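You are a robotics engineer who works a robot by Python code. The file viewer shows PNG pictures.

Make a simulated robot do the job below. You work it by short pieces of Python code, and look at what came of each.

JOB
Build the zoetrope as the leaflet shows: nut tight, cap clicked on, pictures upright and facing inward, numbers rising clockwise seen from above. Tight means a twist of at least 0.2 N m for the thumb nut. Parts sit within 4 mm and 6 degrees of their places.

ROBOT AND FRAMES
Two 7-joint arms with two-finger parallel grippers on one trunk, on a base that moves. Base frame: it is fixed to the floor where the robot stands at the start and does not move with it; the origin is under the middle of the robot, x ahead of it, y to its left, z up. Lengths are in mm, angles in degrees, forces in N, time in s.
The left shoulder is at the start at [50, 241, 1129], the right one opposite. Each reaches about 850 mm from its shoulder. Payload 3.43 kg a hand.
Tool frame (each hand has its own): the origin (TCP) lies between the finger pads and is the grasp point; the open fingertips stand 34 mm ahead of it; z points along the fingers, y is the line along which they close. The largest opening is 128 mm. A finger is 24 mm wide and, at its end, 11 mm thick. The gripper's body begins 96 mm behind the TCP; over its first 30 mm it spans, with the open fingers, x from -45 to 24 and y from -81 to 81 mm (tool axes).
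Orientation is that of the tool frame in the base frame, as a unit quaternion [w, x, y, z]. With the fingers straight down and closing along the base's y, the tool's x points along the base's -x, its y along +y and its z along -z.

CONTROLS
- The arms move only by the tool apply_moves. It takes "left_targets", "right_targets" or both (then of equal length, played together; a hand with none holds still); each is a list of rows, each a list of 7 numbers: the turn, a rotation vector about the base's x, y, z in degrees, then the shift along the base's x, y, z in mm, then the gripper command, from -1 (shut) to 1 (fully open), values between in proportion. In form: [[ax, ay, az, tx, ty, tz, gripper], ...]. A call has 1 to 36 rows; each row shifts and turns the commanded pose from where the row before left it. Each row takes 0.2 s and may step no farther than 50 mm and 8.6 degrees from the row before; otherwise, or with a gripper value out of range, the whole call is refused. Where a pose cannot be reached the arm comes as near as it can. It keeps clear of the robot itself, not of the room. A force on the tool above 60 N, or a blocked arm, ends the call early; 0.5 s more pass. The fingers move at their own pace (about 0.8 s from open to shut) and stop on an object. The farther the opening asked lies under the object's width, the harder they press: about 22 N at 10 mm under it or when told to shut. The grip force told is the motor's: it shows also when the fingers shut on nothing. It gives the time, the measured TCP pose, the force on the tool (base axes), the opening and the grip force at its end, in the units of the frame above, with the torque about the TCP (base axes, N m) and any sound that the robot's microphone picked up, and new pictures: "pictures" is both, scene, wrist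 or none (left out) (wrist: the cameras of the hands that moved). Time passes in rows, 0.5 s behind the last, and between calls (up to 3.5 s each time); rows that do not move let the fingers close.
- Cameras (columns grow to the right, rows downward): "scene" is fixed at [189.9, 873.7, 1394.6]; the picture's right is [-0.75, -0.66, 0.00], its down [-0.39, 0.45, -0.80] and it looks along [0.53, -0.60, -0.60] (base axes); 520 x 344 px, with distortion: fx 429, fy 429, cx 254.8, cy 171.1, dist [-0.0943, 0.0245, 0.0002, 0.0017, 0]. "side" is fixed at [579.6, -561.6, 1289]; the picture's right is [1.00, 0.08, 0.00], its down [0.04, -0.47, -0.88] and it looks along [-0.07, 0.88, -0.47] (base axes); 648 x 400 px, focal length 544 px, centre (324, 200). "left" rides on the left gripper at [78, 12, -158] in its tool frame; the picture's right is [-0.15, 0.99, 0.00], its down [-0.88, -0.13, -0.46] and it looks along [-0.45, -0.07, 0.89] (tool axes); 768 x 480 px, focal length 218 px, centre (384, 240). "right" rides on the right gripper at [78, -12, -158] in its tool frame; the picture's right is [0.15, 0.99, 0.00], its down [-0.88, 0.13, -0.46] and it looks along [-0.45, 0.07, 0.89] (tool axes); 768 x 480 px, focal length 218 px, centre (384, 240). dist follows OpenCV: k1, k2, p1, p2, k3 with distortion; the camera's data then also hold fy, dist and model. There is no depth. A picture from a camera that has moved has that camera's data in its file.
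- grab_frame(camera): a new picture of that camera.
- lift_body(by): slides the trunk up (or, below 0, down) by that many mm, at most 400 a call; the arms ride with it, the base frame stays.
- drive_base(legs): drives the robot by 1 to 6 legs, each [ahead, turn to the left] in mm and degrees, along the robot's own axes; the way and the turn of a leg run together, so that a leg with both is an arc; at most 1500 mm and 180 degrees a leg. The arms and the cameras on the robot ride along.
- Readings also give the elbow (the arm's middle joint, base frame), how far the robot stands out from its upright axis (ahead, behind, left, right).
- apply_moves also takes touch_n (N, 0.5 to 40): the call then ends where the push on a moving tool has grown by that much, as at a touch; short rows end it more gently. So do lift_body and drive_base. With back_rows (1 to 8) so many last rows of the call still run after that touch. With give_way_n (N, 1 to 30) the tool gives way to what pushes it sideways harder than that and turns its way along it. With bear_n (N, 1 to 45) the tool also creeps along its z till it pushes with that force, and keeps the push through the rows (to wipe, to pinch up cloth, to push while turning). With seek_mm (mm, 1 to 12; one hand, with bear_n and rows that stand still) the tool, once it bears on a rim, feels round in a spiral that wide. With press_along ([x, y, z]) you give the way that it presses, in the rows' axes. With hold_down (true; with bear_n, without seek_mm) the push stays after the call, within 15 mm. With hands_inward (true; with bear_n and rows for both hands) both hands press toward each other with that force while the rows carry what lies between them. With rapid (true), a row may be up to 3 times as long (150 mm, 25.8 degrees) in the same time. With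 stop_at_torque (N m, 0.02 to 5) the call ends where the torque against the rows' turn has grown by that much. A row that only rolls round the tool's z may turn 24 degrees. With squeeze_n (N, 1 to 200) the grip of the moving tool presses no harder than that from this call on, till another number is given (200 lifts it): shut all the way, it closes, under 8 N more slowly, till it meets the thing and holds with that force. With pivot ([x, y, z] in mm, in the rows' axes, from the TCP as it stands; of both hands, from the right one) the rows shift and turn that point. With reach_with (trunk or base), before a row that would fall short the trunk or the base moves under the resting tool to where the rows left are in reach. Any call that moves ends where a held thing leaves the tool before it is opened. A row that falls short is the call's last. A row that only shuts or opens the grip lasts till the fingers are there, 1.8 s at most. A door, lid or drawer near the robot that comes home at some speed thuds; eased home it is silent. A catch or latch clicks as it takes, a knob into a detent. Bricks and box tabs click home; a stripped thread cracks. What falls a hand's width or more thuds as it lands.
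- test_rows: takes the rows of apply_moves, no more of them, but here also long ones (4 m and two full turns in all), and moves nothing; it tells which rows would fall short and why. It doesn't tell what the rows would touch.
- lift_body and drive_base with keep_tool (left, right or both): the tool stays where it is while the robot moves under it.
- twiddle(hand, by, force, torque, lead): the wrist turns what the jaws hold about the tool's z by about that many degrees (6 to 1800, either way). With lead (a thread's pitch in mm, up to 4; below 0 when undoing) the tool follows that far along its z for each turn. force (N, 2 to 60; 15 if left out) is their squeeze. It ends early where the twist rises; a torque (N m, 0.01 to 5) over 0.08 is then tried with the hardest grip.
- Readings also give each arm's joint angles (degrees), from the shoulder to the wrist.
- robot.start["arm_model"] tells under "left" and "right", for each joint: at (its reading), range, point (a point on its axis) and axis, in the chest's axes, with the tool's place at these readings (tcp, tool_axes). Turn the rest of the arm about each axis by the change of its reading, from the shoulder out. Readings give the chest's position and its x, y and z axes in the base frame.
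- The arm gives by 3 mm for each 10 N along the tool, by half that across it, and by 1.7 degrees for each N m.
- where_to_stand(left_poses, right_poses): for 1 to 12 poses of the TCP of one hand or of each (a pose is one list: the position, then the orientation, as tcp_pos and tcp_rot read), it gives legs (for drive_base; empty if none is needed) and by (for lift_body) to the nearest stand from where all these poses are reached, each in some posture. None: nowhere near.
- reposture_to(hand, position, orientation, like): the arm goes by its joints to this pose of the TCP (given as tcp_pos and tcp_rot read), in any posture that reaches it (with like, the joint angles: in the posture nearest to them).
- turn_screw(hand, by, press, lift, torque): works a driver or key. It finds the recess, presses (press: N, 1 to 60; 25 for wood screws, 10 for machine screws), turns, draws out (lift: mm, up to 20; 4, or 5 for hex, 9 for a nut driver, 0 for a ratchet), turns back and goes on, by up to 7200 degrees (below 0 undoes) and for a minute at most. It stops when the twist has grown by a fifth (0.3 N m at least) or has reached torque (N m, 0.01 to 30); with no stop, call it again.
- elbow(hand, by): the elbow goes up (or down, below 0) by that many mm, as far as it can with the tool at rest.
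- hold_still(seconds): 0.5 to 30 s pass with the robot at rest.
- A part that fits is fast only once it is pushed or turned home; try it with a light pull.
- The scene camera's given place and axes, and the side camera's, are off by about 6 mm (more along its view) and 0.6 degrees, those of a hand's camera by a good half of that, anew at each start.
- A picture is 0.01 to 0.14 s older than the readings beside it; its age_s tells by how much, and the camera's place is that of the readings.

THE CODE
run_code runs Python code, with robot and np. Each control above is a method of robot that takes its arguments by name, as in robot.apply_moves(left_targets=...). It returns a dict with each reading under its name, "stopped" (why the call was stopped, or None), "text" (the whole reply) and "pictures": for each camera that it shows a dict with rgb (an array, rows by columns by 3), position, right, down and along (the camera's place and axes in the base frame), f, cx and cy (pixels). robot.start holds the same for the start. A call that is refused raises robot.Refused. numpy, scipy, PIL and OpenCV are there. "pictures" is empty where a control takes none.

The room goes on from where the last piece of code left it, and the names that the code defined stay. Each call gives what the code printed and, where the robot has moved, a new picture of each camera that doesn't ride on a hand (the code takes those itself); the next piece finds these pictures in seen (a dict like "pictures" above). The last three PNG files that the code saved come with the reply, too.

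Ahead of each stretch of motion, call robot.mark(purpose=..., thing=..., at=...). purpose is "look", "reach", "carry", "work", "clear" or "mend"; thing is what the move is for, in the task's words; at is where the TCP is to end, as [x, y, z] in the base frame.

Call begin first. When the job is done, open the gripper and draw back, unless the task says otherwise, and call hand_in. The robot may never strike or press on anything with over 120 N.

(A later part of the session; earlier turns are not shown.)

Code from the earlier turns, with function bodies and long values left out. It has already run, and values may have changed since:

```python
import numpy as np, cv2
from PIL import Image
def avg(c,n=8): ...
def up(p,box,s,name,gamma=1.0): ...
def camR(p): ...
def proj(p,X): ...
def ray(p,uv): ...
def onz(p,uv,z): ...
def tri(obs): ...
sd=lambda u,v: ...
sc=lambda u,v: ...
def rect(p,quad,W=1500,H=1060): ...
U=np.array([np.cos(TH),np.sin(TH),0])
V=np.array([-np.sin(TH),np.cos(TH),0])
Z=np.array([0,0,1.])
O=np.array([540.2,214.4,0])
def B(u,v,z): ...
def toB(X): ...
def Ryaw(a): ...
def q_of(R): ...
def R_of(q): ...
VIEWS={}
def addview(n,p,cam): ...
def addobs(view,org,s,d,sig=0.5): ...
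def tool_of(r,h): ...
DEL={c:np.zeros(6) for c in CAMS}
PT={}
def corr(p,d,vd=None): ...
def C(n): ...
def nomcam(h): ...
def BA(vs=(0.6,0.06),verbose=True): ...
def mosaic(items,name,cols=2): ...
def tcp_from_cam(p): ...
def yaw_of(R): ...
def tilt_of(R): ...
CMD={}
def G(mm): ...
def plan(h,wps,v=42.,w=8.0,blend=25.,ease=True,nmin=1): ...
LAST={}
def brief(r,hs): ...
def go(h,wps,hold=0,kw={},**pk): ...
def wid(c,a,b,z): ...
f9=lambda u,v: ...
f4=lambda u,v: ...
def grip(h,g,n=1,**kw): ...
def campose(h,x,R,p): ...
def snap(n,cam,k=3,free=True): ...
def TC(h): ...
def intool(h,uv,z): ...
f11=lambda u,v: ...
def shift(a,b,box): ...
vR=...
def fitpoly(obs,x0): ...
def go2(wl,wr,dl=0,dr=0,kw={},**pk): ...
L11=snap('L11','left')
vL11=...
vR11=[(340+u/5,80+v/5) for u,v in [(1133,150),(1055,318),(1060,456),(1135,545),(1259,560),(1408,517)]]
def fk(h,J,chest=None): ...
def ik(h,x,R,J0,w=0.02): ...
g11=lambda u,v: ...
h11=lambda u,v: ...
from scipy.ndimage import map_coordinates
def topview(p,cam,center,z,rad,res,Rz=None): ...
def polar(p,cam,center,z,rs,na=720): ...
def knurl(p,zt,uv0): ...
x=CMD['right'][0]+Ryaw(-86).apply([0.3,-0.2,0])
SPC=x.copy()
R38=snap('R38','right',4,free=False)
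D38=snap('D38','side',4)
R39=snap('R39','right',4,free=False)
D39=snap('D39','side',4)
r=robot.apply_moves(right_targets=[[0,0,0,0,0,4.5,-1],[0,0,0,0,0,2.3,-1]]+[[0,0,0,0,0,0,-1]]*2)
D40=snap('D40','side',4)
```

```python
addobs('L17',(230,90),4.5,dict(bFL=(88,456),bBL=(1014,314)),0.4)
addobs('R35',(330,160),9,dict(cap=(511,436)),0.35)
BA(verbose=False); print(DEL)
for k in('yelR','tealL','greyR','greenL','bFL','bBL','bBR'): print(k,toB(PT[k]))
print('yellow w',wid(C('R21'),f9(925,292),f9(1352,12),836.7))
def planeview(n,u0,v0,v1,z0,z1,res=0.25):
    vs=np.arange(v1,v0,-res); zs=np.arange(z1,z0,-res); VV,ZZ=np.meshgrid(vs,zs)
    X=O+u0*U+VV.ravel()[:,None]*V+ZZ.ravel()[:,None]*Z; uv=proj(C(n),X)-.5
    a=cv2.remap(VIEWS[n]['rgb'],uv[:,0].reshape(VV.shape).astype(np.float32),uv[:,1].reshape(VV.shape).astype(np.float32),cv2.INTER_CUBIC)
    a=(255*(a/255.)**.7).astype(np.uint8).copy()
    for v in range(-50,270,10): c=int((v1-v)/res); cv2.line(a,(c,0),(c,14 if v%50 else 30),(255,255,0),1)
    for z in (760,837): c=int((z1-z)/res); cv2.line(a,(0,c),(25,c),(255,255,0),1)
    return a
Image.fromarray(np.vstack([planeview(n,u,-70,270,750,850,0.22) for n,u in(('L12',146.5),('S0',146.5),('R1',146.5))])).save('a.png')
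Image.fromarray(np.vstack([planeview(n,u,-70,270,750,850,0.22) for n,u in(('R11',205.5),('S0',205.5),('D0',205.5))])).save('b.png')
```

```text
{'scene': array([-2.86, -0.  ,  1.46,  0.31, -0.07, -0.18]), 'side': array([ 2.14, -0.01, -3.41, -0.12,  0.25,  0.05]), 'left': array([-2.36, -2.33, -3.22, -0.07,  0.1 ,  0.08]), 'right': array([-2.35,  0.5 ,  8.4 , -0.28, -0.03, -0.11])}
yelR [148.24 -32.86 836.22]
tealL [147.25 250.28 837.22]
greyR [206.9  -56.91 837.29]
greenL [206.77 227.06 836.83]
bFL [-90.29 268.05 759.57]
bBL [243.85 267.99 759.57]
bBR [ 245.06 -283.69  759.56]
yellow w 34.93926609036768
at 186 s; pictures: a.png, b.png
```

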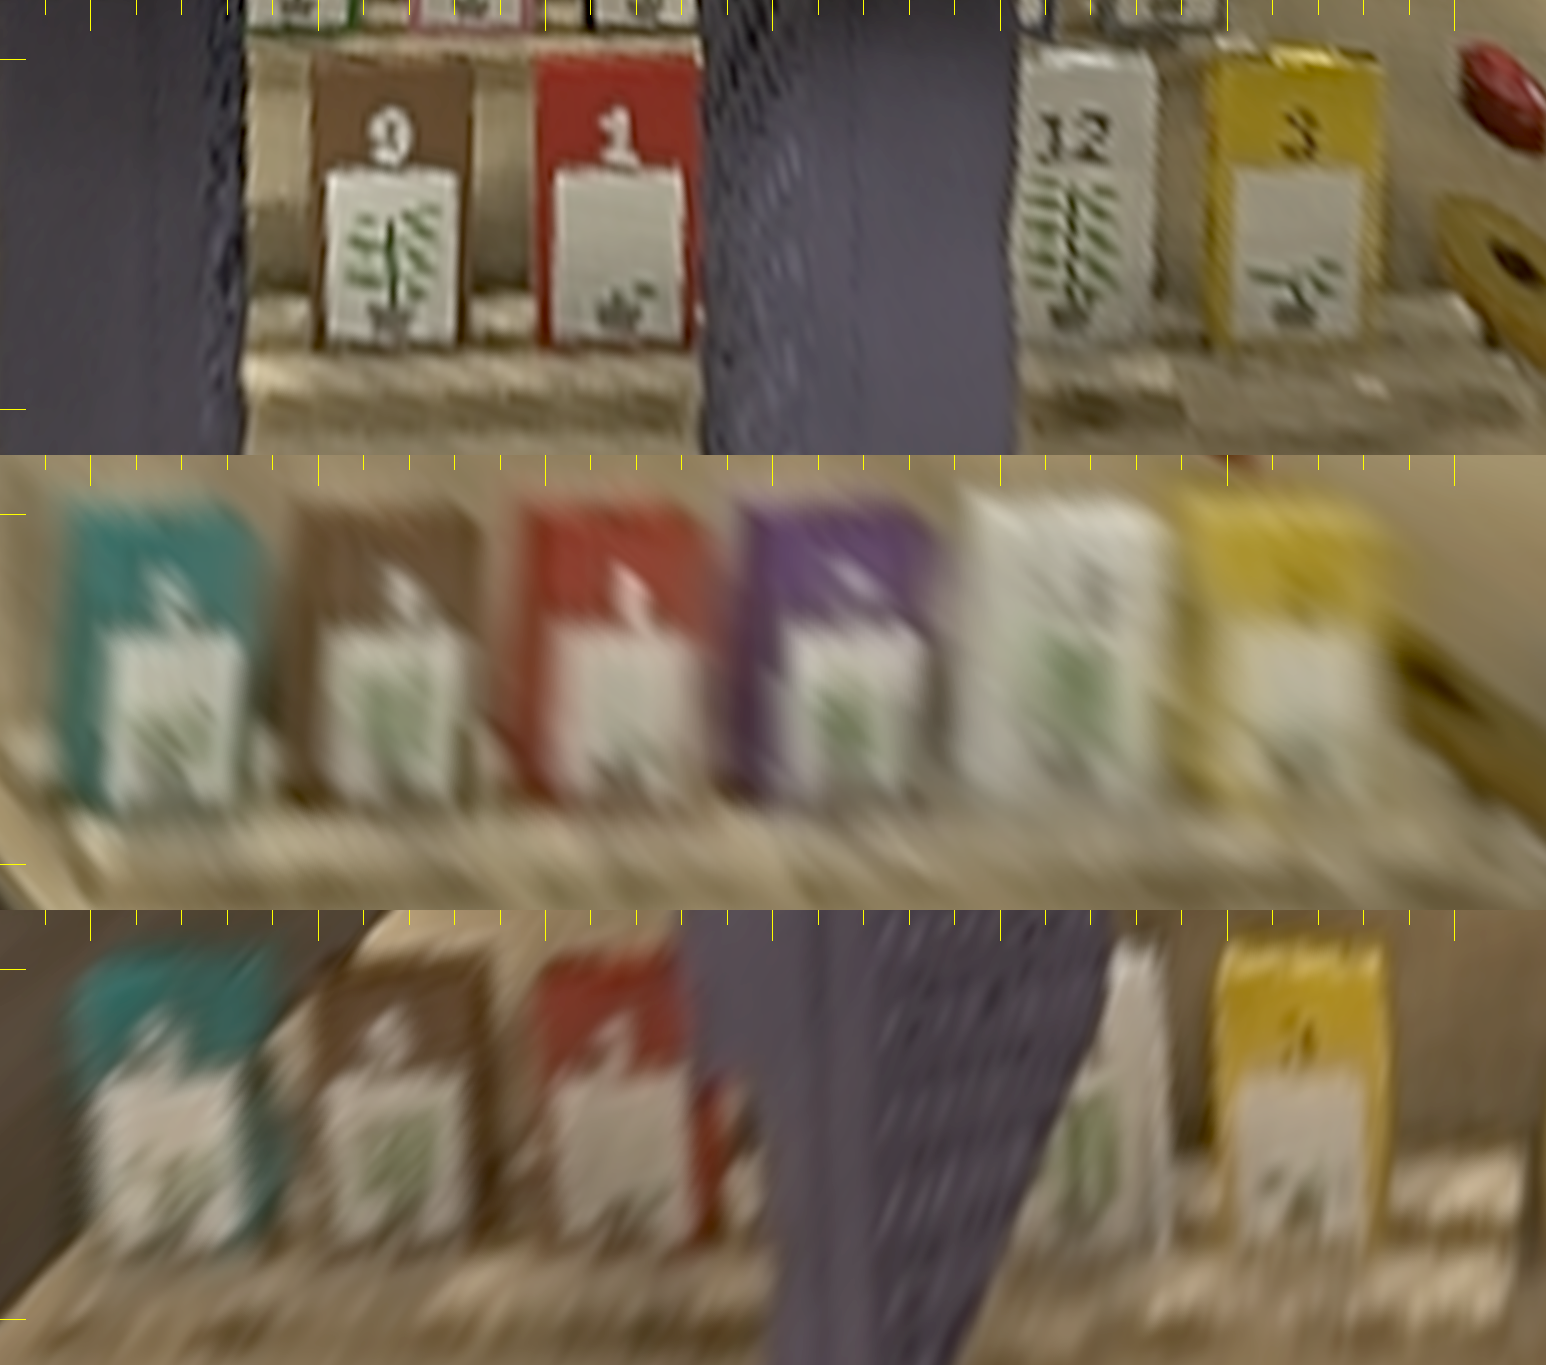

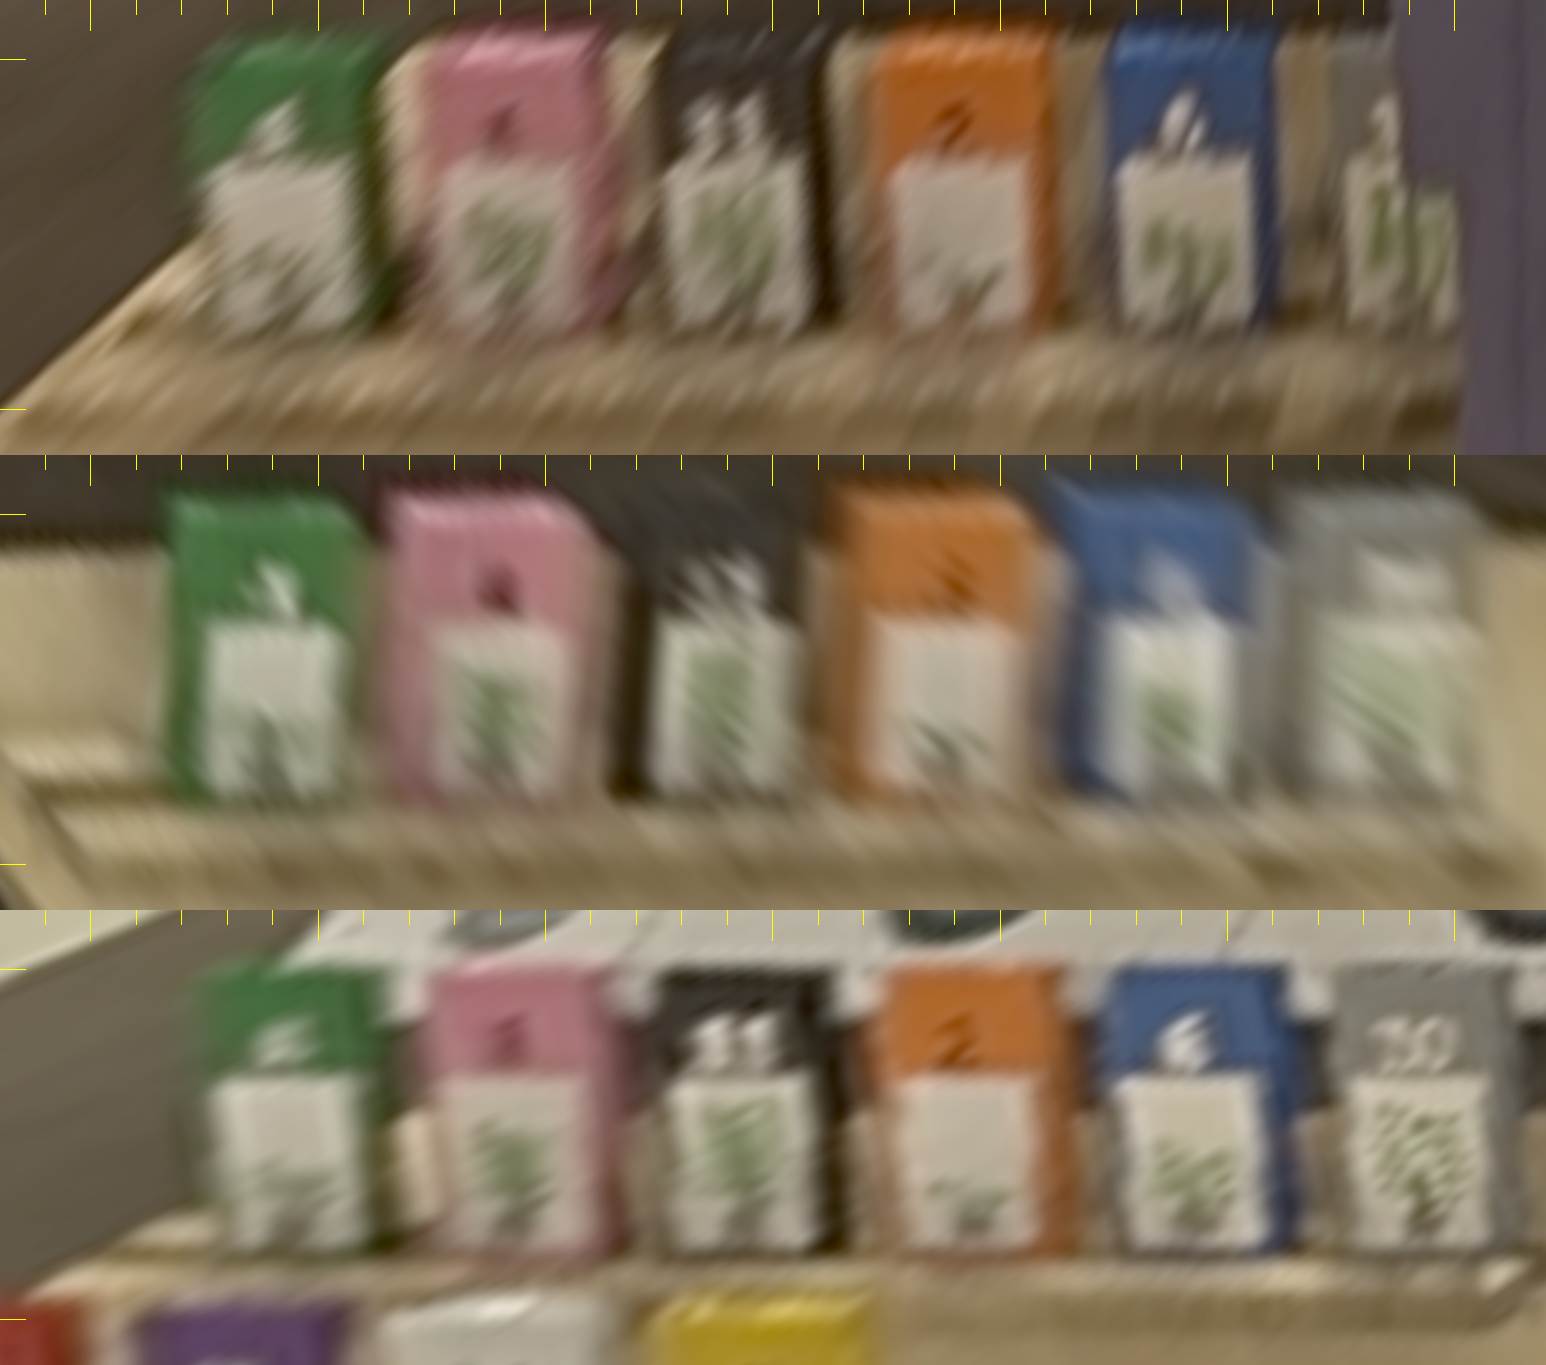

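```python
CARD={5:(147.3,233.6),9:(147.4,183.8),1:(147.5,133.9),7:(147.7,84.0),12:(147.8,34.2),3:(148,-15.6),4:(206.8,209),8:(206.8,159.1),11:(206.8,109.2),2:(206.9,59.5),6:(206.9,9.7),10:(206.9,-40)}
NAME={1:'red',2:'orange',3:'yellow',4:'green',5:'teal',6:'blue',7:'purple',8:'pink',9:'brown',10:'grey',11:'black',12:'white'}
CMD['right']=[np.array([547.3,210.5,883.5]),Ryaw(-85.85),-1]
robot.mark(purpose="clear",thing="red cap",at=list(B(95,-215,990)))
r=grip('right',G(28))
x=CMD['right'][0]
robot.mark(purpose="reach",thing="picture card 1 (red)",at=list(B(*CARD[1],843)))
r=go2([(B(*CARD[1],905),None,G(16)),(B(*CARD[1],880),None,None)],[([x[0],x[1],925],None,None),(B(95,-215,990),Ryaw(19),G(36))],dl=4)
L41=snap('L41','left'); R41=snap('R41','right'); D41=snap('D41','side')
up(L41,(330,160,450,280),10,'a.png',0.7); up(R41,(240,40,640,280),4,'b.png',0.7)
```

```text
t 186.5 stopped: None
right tcp [547.2, 210.1, 883.3] B [  5.22  -6.34 883.3 ] yaw -85.8 tilt [0. 0.] F [-0.3, 0.4, -0.3] T [0.02, 0.0, 0.01] open 27.5 grip 0.1 J [86.7, 4.6, -88.2, 95.4, -93.0, 91.9, 15.8]
  > right joints allow a turn about the tool's z of: [160.0, -180.0]
t 190.1 stopped: None
left tcp [635.5, 390.4, 879.9] B [147.41 135.38 879.9 ] yaw -70.8 tilt [ 0.15 -0.39] F [0.1, 0.4, -0.1] T [0.01, -0.02, 0.0] open 16.7 grip 0.0 J [86.0, 36.6, -86.2, 86.3, 86.9, -90.8, -40.4]
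right tcp [700.4, 41.5, 990.0] B [  95.18 -215.64  990.  ] yaw 19.1 tilt [ 0.13 -0.09] F [-0.3, -1.6, 0.4] T [0.04, 0.0, 0.0] open 35.0 grip 0.1 J [95.5, 35.4, -79.7, 96.9, -83.9, 102.9, -117.2]
  > left joints allow a turn about the tool's z of: [130.0, -210.0]
  > right joints allow a turn about the tool's z of: [290.0, -50.0]
L41 cam-cmd [ 0.01 -0.89  1.72] read-cmd [-0.57  1.37 -0.1 ] yaw -70.75 tilt [ 0.19 -0.33]
R41 cam-cmd [-1.39  1.48 -0.36] read-cmd [ 0.38 -0.54  0.  ] yaw 19.13 tilt [ 0.14 -0.17]
at 190 s; pictures: scene, side, a.png, b.png
```

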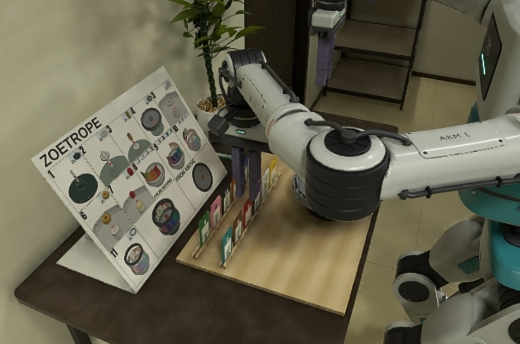

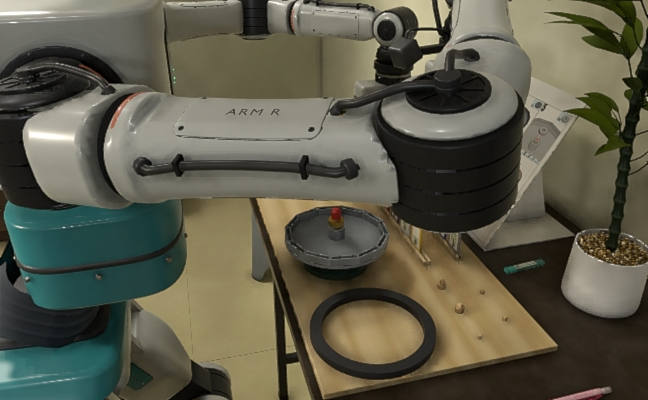

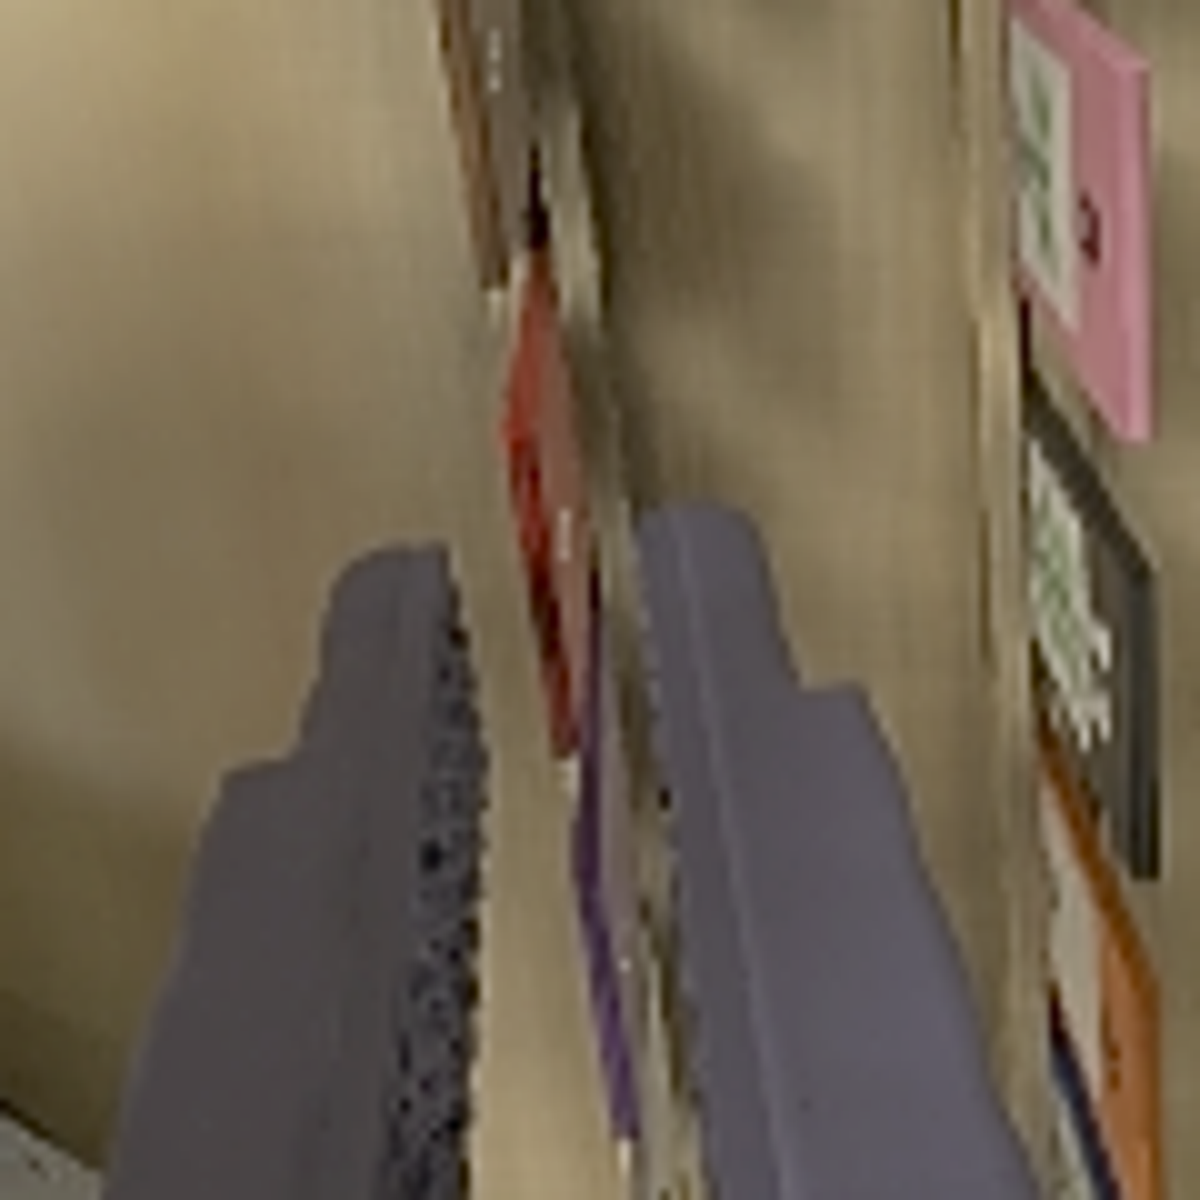

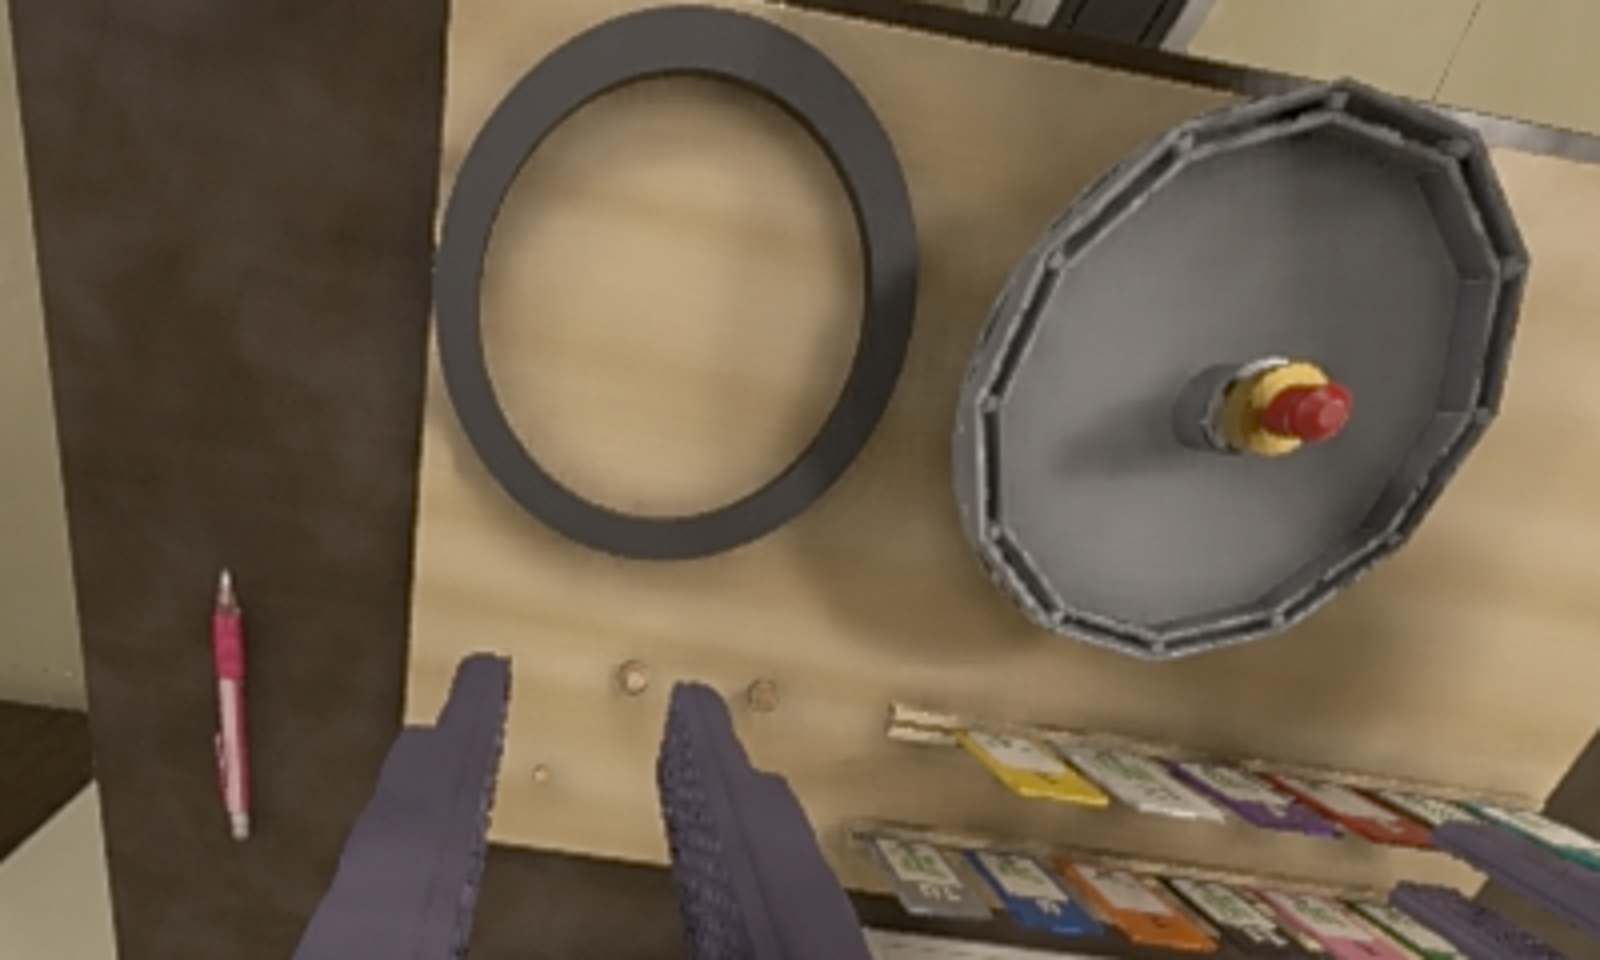

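```python
k10=lambda u,v:(330+u/10,160+v/10)
for uv in((513,430),(565,755),(493,286),(627,1138),(1134,65),(1136,440),(1145,880)):
    e=intool('left',k10(*uv),43.5); print(e,toB(L41['x']+L41['R'].apply(e)))
# sector template from L11
pf,_=fitpoly([(C('L11'),vL11)],[509,392,778,82]); print(pf)
pf,_=fitpoly([(C('L11'),vL11),(C('R4'),vR),(C('R11'),vR11)],[509,392,778,82]); print(pf)
def sector(p,cam,cx,cy,z,ang,rr=(70,92),tt=24,res=0.1):
    rs=np.arange(rr[1],rr[0],-res); ts=np.arange(-tt,tt,res); TT,RR=np.meshgrid(ts,rs); a=np.radians(ang)
    uv=proj(cam,np.c_[cx+(RR*np.cos(a)+TT*np.sin(a)).ravel(),cy+(RR*np.sin(a)-TT*np.cos(a)).ravel(),np.full(RR.size,z)])-.5
    return cv2.remap(p['rgb'],uv[:,0].reshape(RR.shape).astype(np.float32),uv[:,1].reshape(RR.shape).astype(np.float32),cv2.INTER_CUBIC)
ims=[sector(L11,C('L11'),pf[0],pf[1],pf[2],pf[4]+15+30*k) for k in range(12)]
for im in ims:
    for rr in (75,80,85): cv2.line(im,(0,int((92-rr)*10)),(15,int((92-rr)*10)),(255,0,0),1)
    for tt in (-18,18): cv2.line(im,(int((24+tt)*10),0),(int((24+tt)*10),15),(255,0,0),1)
mosaic([(a,(0,0,480,220),1,.8) for a in ims],'a.png',3)
```

```text
[18.52 -1.88 43.5 ] [145.51 152.29 836.78]
[-16.75  -1.85  43.5 ] [145.69 117.02 837.01]
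[32.57 -1.61 43.5 ] [145.71 166.34 836.69]
[-65.88  -1.73  43.5 ] [146.02  67.89 837.33]
[43.71 58.21 43.5 ] [205.48 177.75 836.7 ]
[ 8.66 57.59 43.5 ] [205.01 142.69 836.92]
[-40.64  57.42  43.5 ] [205.06  93.39 837.24]
[641.81 420.22 401.53 220.15  33.98]
[509.44 391.7  777.14  82.66   4.05]
at 190 s; pictures: a.png
```

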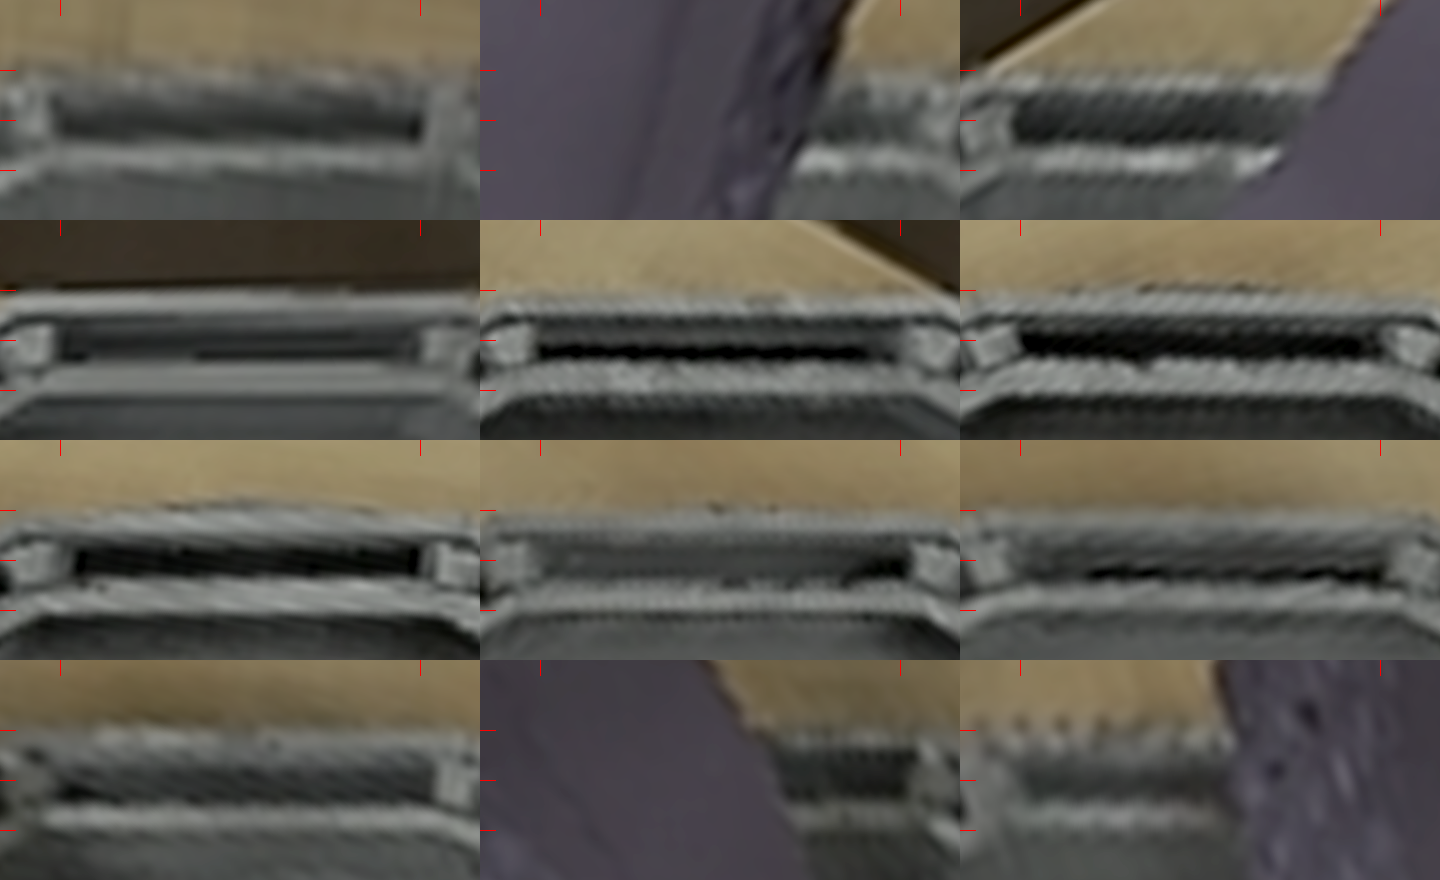

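```python
print('finger tips',intool('left',k10(447,548),33.5),intool('left',k10(636,515),33.5))
from scipy.optimize import minimize
from scipy.ndimage import gaussian_filter
def drum_pts():
    t=np.arange(-15,15.1,2.); L=[]
    for k in range(12):
        for r_,w_ in((75.9,.5),(83.7,.5),(79.8,-1.0)):
            for tt in t: L.append((k,r_,tt,w_))
        for s in(-1,1):
            for r_ in(79.0,79.8,80.6):
                for tt,w_ in((19.6,1.5),(16.4,-1.5)): L.append((k,r_,s*tt,w_))
    return np.array(L)
DP=drum_pts()
def drumX(x,Pp=DP):
    a=np.radians(x[3]+30*Pp[:,0]); return np.c_[x[0]+Pp[:,1]*np.cos(a)-Pp[:,2]*np.sin(a),x[1]+Pp[:,1]*np.sin(a)+Pp[:,2]*np.cos(a),np.full(len(Pp),x[2])]
def fitdrum(p,cam,x0,slots=range(12),free=(0,1,2,3),span=15,mask=None):
    g=np.sqrt(cv2.cvtColor(p['rgb'],cv2.COLOR_RGB2GRAY).astype(float)); x=np.array(x0,float); Pp=DP[np.isin(DP[:,0],list(slots))]
    if mask is not None:
        uv=proj(cam,drumX(x,np.c_[Pp[:,0],np.full(len(Pp),79.8),np.where(np.abs(Pp[:,2])>15.5,np.sign(Pp[:,2])*18,Pp[:,2]),Pp[:,3]])).astype(int); Pp=Pp[mask[np.clip(uv[:,1],0,mask.shape[0]-1),np.clip(uv[:,0],0,mask.shape[1]-1)]]
    def sc(x,G_):
        uv=proj(cam,drumX(x,Pp))-.5; return -(map_coordinates(G_,[uv[:,1],uv[:,0]],order=1,mode='nearest')*Pp[:,3]).sum()/len(Pp)
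    for sg in(1.0,0.6):
        G_=gaussian_filter(g,sg)
        if sg==1.0 and span:
            As=x[3]+np.arange(-span,span+.1,.5); x[3]=As[np.argmin([sc(np.r_[x[:3],a],G_) for a in As])]
        fr=list(free)
        def f(y): z=x.copy(); z[fr]=y; return sc(z,G_)
        s=minimize(f,x[fr],method='Nelder-Mead',options=dict(initial_simplex=np.vstack([x[fr],x[fr]+np.eye(len(fr))*0.8]),xatol=.02,fatol=1e-5)); x[fr]=s.x
    return x,-s.fun
DR,q=fitdrum(R41,C('R41'),[547.6,209.5,819.8,13]); print('drum by right cam',DR,q)
print('by side',fitdrum(D41,C('D41'),[547.6,209.5,819.8,13],free=(0,1,3)))
print('check L11',fitdrum(L11,C('L11'),[509.4,391.7,777.2,19],slots=[0,3,4,5,6,7,8,9]))
LB=np.array([0.,0,0])
x=CMD['left'][0]+Ryaw(-71).apply([0.9,-1.7,0]); PB=x-B(*CARD[1],880); print('pick bias',PB)
r=go('left',[(x+[0,0,-6],None,None),([x[0],x[1],843],None,G(13))],v=22,blend=3)
r=grip('left',-1)
L42=snap('L42','left'); up(L42,(350,170,430,270),10,'a.png',0.7)
```

```text
finger tips [11.2 -9.2 33.5] [11.83  8.82 33.5 ]
drum by right cam [548.84 209.01 820.38  11.79] 1.3572544466036016
by side (array([547.83, 210.21, 819.8 ,  11.73]), np.float64(0.6265947267939886))
check L11 (array([509.47, 391.59, 776.71,  18.8 ]), np.float64(1.8931673119346872))
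pick bias [-1.9  0.3  0. ]
t 191.5 stopped: None
left tcp [634.8, 391.0, 842.7] B [146.94 136.18 842.7 ] yaw -70.8 tilt [ 0.28 -0.2 ] F [-0.9, 0.1, -0.6] T [0.03, 0.02, 0.0] open 13.6 grip 0.1 J [82.3, 36.7, -87.3, 86.1, 84.1, -87.4, -40.6]
  > left joints allow a turn about the tool's z of: [130.0, -210.0]
t 192.3 stopped: None
left tcp [635.6, 391.9, 843.7] B [147.99 136.77 843.7 ] yaw -70.9 tilt [ 0.51 -0.08] F [3.8, 0.3, 0.6] T [0.03, -0.17, -0.01] open 1.7 grip 21.7 J [82.3, 36.8, -87.3, 86.3, 83.8, -87.1, -40.6]
  > left joints allow a turn about the tool's z of: [130.0, -210.0]
L42 cam-cmd [1.71 0.2  0.67] read-cmd [1.43 2.58 0.7 ] yaw -70.84 tilt [ 0.55 -0.15]
at 192 s; pictures: scene, side, a.png
```

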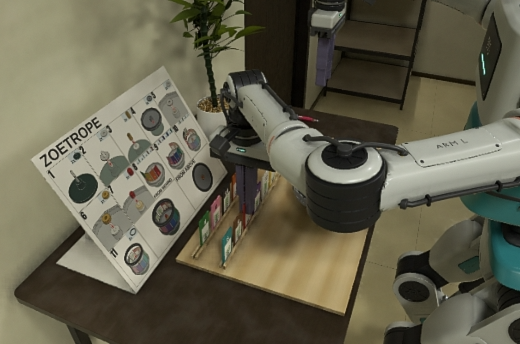

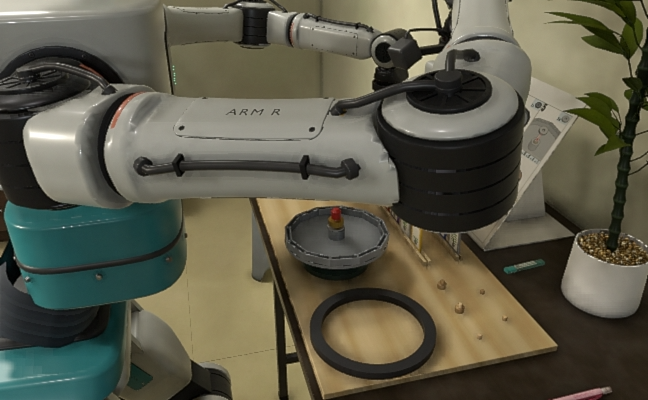

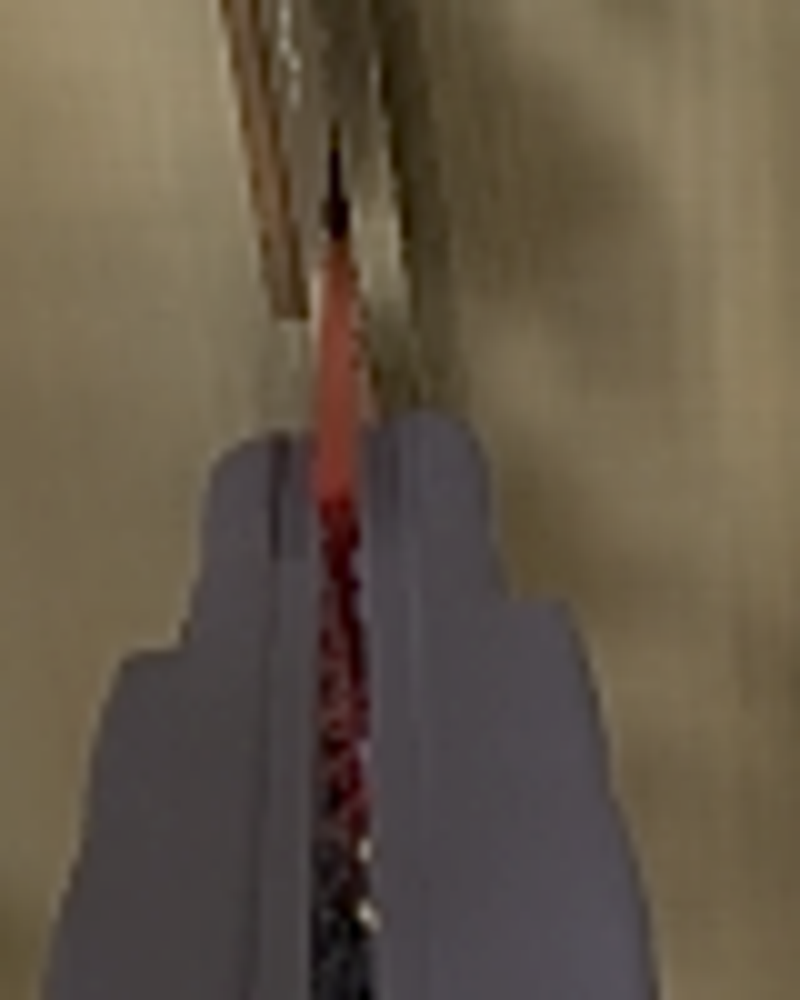

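```python
CEN=np.array([548.2,209.5]); ANG=11.8
def slotP(ang,z,r=79.8): a=np.radians(ang); return np.array([CEN[0]+r*np.cos(a),CEN[1]+r*np.sin(a),z])
robot.mark(purpose="carry",thing="picture card 1 (red)",at=list(slotP(ANG,890)))
x=CMD['left'][0]+1.2*U
r=go('left',[(x+[0,0,15],None,None),([x[0],x[1],940],None,None),(slotP(ANG,925,100),Ryaw(ANG-90),None),(slotP(ANG,908.5),None,None)],v=36,blend=20)
L43=snap('L43','left',5); R43=snap('R43','right',5); D43=snap('D43','side',5)
up(L43,(220,90,440,300),6,'a.png',0.7); up(L43,(362,165,406,225),20,'b.png',0.7); up(R43,(460,140,640,260),8,'c.png',0.7)
```

```text
t 194.6 stopped: None
left tcp [625.3, 226.2, 907.8] B [ 84.31 -16.55 907.8 ] yaw -77.8 tilt [ 0.2  -0.31] F [0.9, 0.0, 0.1] T [0.02, 0.04, -0.02] open 1.7 grip 22.1 J [88.9, 19.2, -85.7, 92.4, 89.2, -93.7, -24.0]
  > left joints allow a turn about the tool's z of: [140.0, -190.0]
L43 cam-cmd [-0.85 -1.45  0.69] read-cmd [-1.01  0.38 -0.7 ] yaw -77.82 tilt [ 0.17 -0.29]
R43 cam-cmd [-1.88  1.39  0.42] read-cmd [-0.62  0.76 -2.3 ] yaw 19.03 tilt [ 0.17 -0.31]
at 195 s; pictures: scene, side, a.png, b.png, c.png
```

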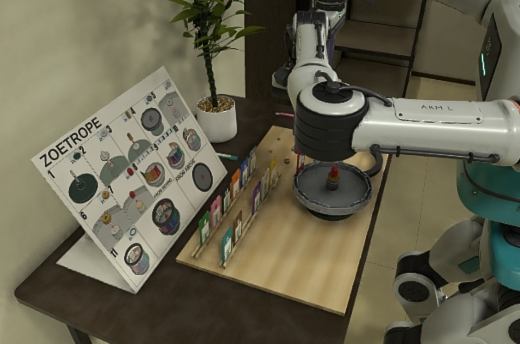

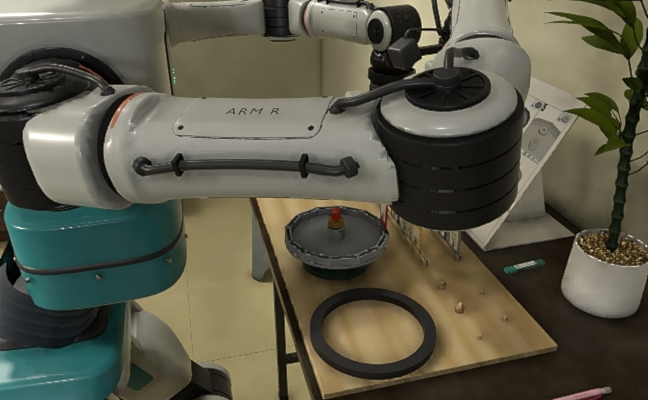

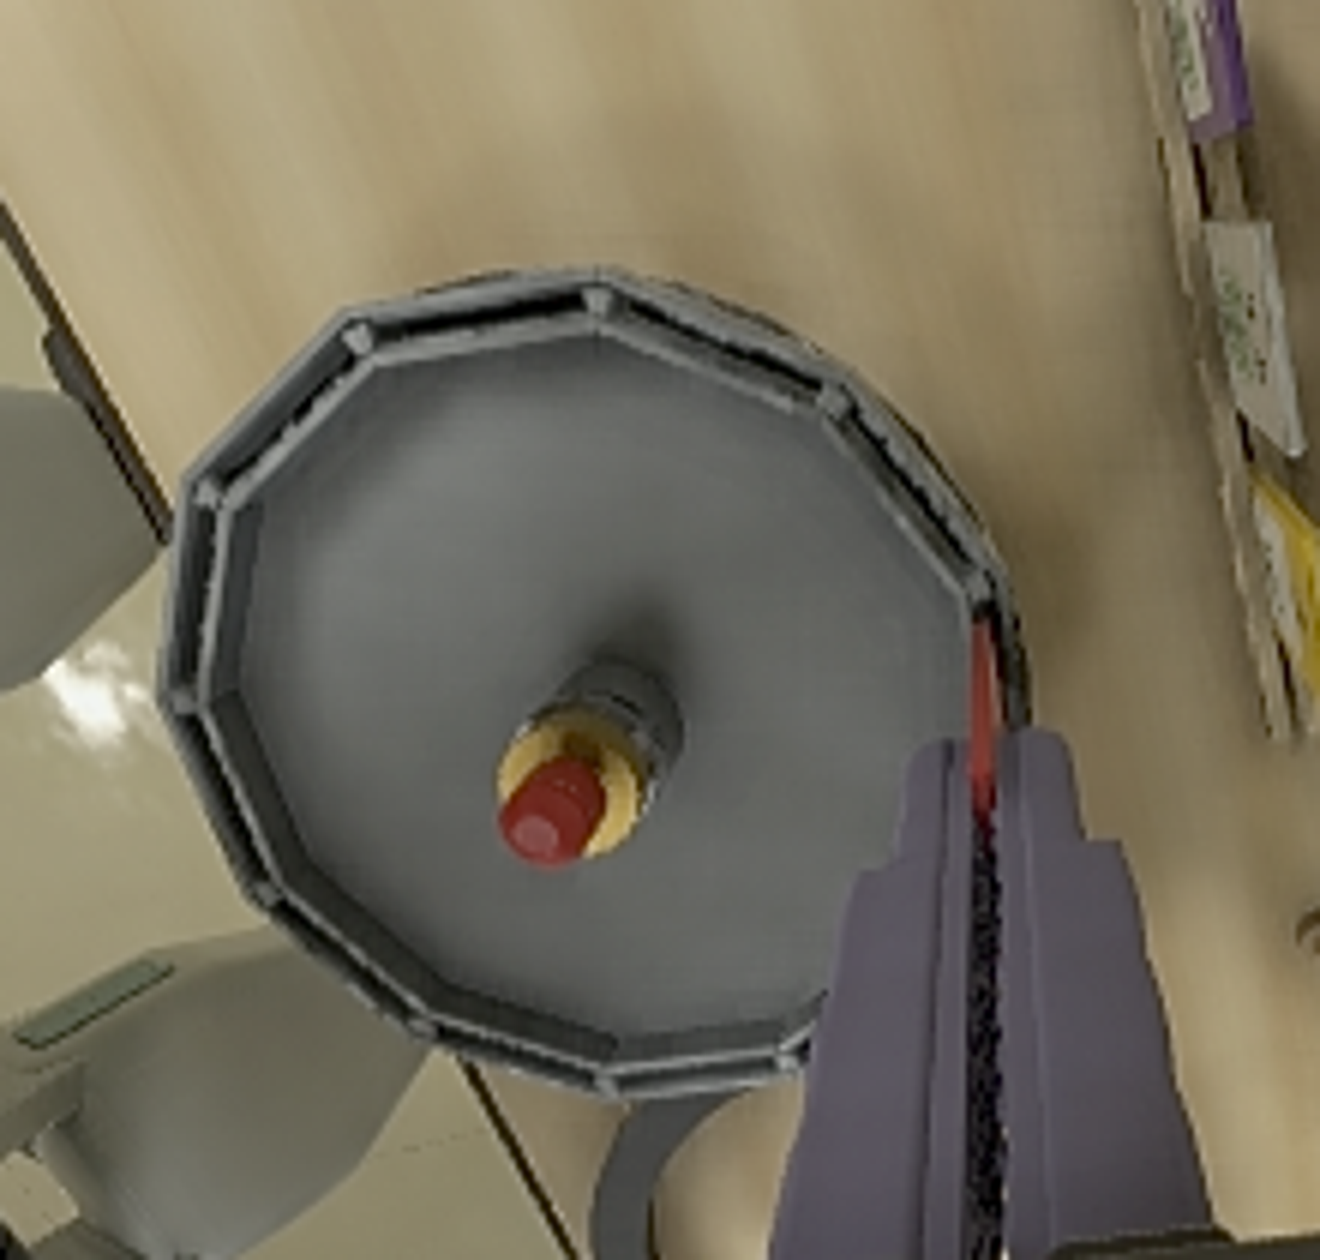

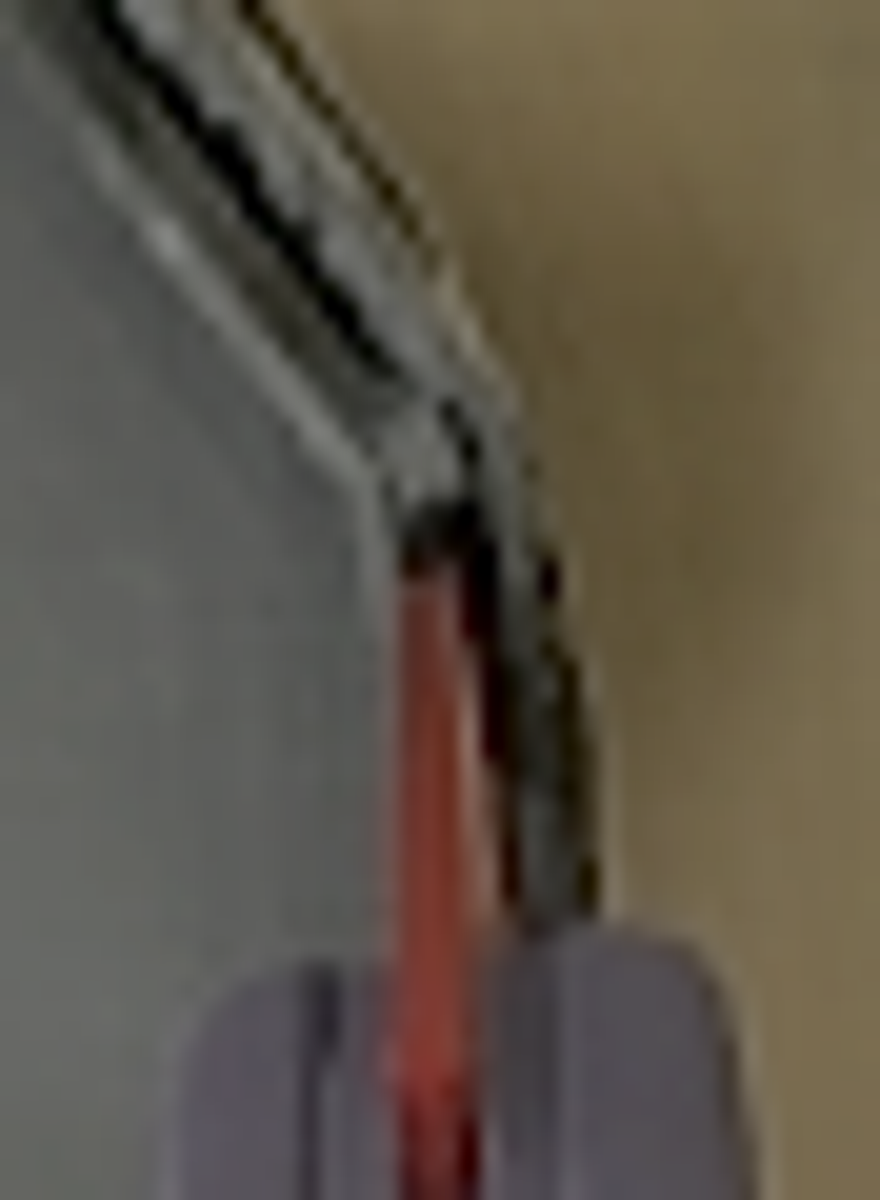

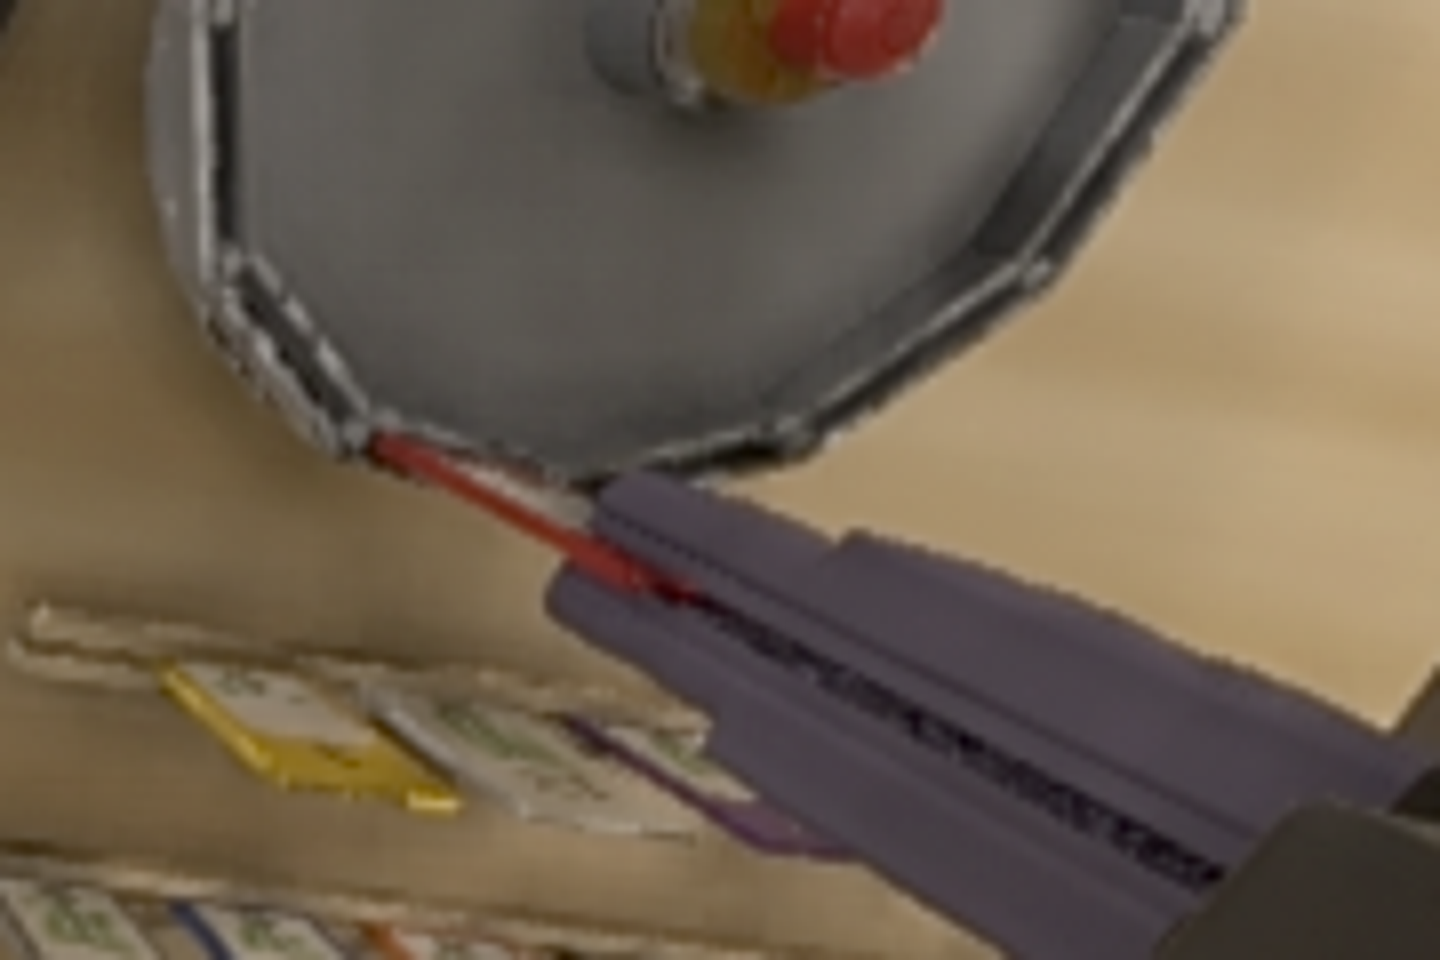

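```python
def Cv(p): return corr(p,DEL[p['cam']])
def slotframe(X,D):
    a=np.radians(D[3]); d=np.array(X[:2])-D[:2]; return np.array([d@[np.cos(a),np.sin(a)],d@[-np.sin(a),np.cos(a)],X[2]-D[2]])
def fingermask(p):
    m=np.ones(p['rgb'].shape[:2],np.uint8)
    cv2.fillPoly(m,[np.array([(368,209),(401,207),(410,228),(430,310),(340,310),(358,232)])],0); m[292:]=0; return m>0
DL,q=fitdrum(L43,Cv(L43),[548.2,209.5,820,11.8],slots=range(1,11),span=3,mask=fingermask(L43)); print('drum L',DL,q)
DRr,q=fitdrum(R43,Cv(R43),[548.2,209.5,820,11.8],slots=range(2,12),span=3); print('drum R',DRr,q)
cb=intool('left',(383.5,193.4),83.5); ct=intool('left',(383.75,219.75),6.5); print('card near corners in tool',cb,ct)
Xb=L43['x']+L43['R'].apply(cb); print('near bottom corner in slot frame (r,t,z)',slotframe(Xb,DL))
print('tool in slot frame',slotframe(L43['x'],DL),'yaw diff',yaw_of(L43['R'])+90-DL[3])
for zz in(-1,0,1): print('far bottom corner by R',slotframe(onz(Cv(R43),(460+372/8,140+440/8),DRr[2]+Xb[2]-DL[2]+zz),DRr))
print('far top corner by R',slotframe(onz(Cv(R43),(460+632/8,140+583/8),DRr[2]+Xb[2]-DL[2]+77),DRr))
ims=[sector(L43,Cv(L43),DL[0],DL[1],DL[2],DL[3]+30*k) for k in range(12)]
for im in ims:
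    for rr in (75,80,85): cv2.line(im,(0,int((92-rr)*10)),(15,int((92-rr)*10)),(255,0,0),1)
    for tt in (-18,18): cv2.line(im,(int((24+tt)*10),0),(int((24+tt)*10),60),(255,0,0),1)
mosaic([(a,(0,0,480,220),1,.7) for a in ims],'a.png',3)
```

```text
drum L [549.21 209.9  821.39  11.76] 1.8975988416983578
drum R [548.59 208.51 820.68  12.  ] 1.5039145405655105
card near corners in tool [16.8   0.01 83.5 ] [15.73  0.06  6.5 ]
near bottom corner in slot frame (r,t,z) [78.26 16.02  3.51]
tool in slot frame [78.22 -0.31 87.1 ] yaw diff 0.41914241887511494
far bottom corner by R [ 79.53 -19.34   2.51]
far bottom corner by R [ 79.41 -19.95   3.51]
far bottom corner by R [ 79.29 -20.57   4.51]
far top corner by R [ 78.87 -20.63  80.51]
at 195 s; pictures: a.png
```

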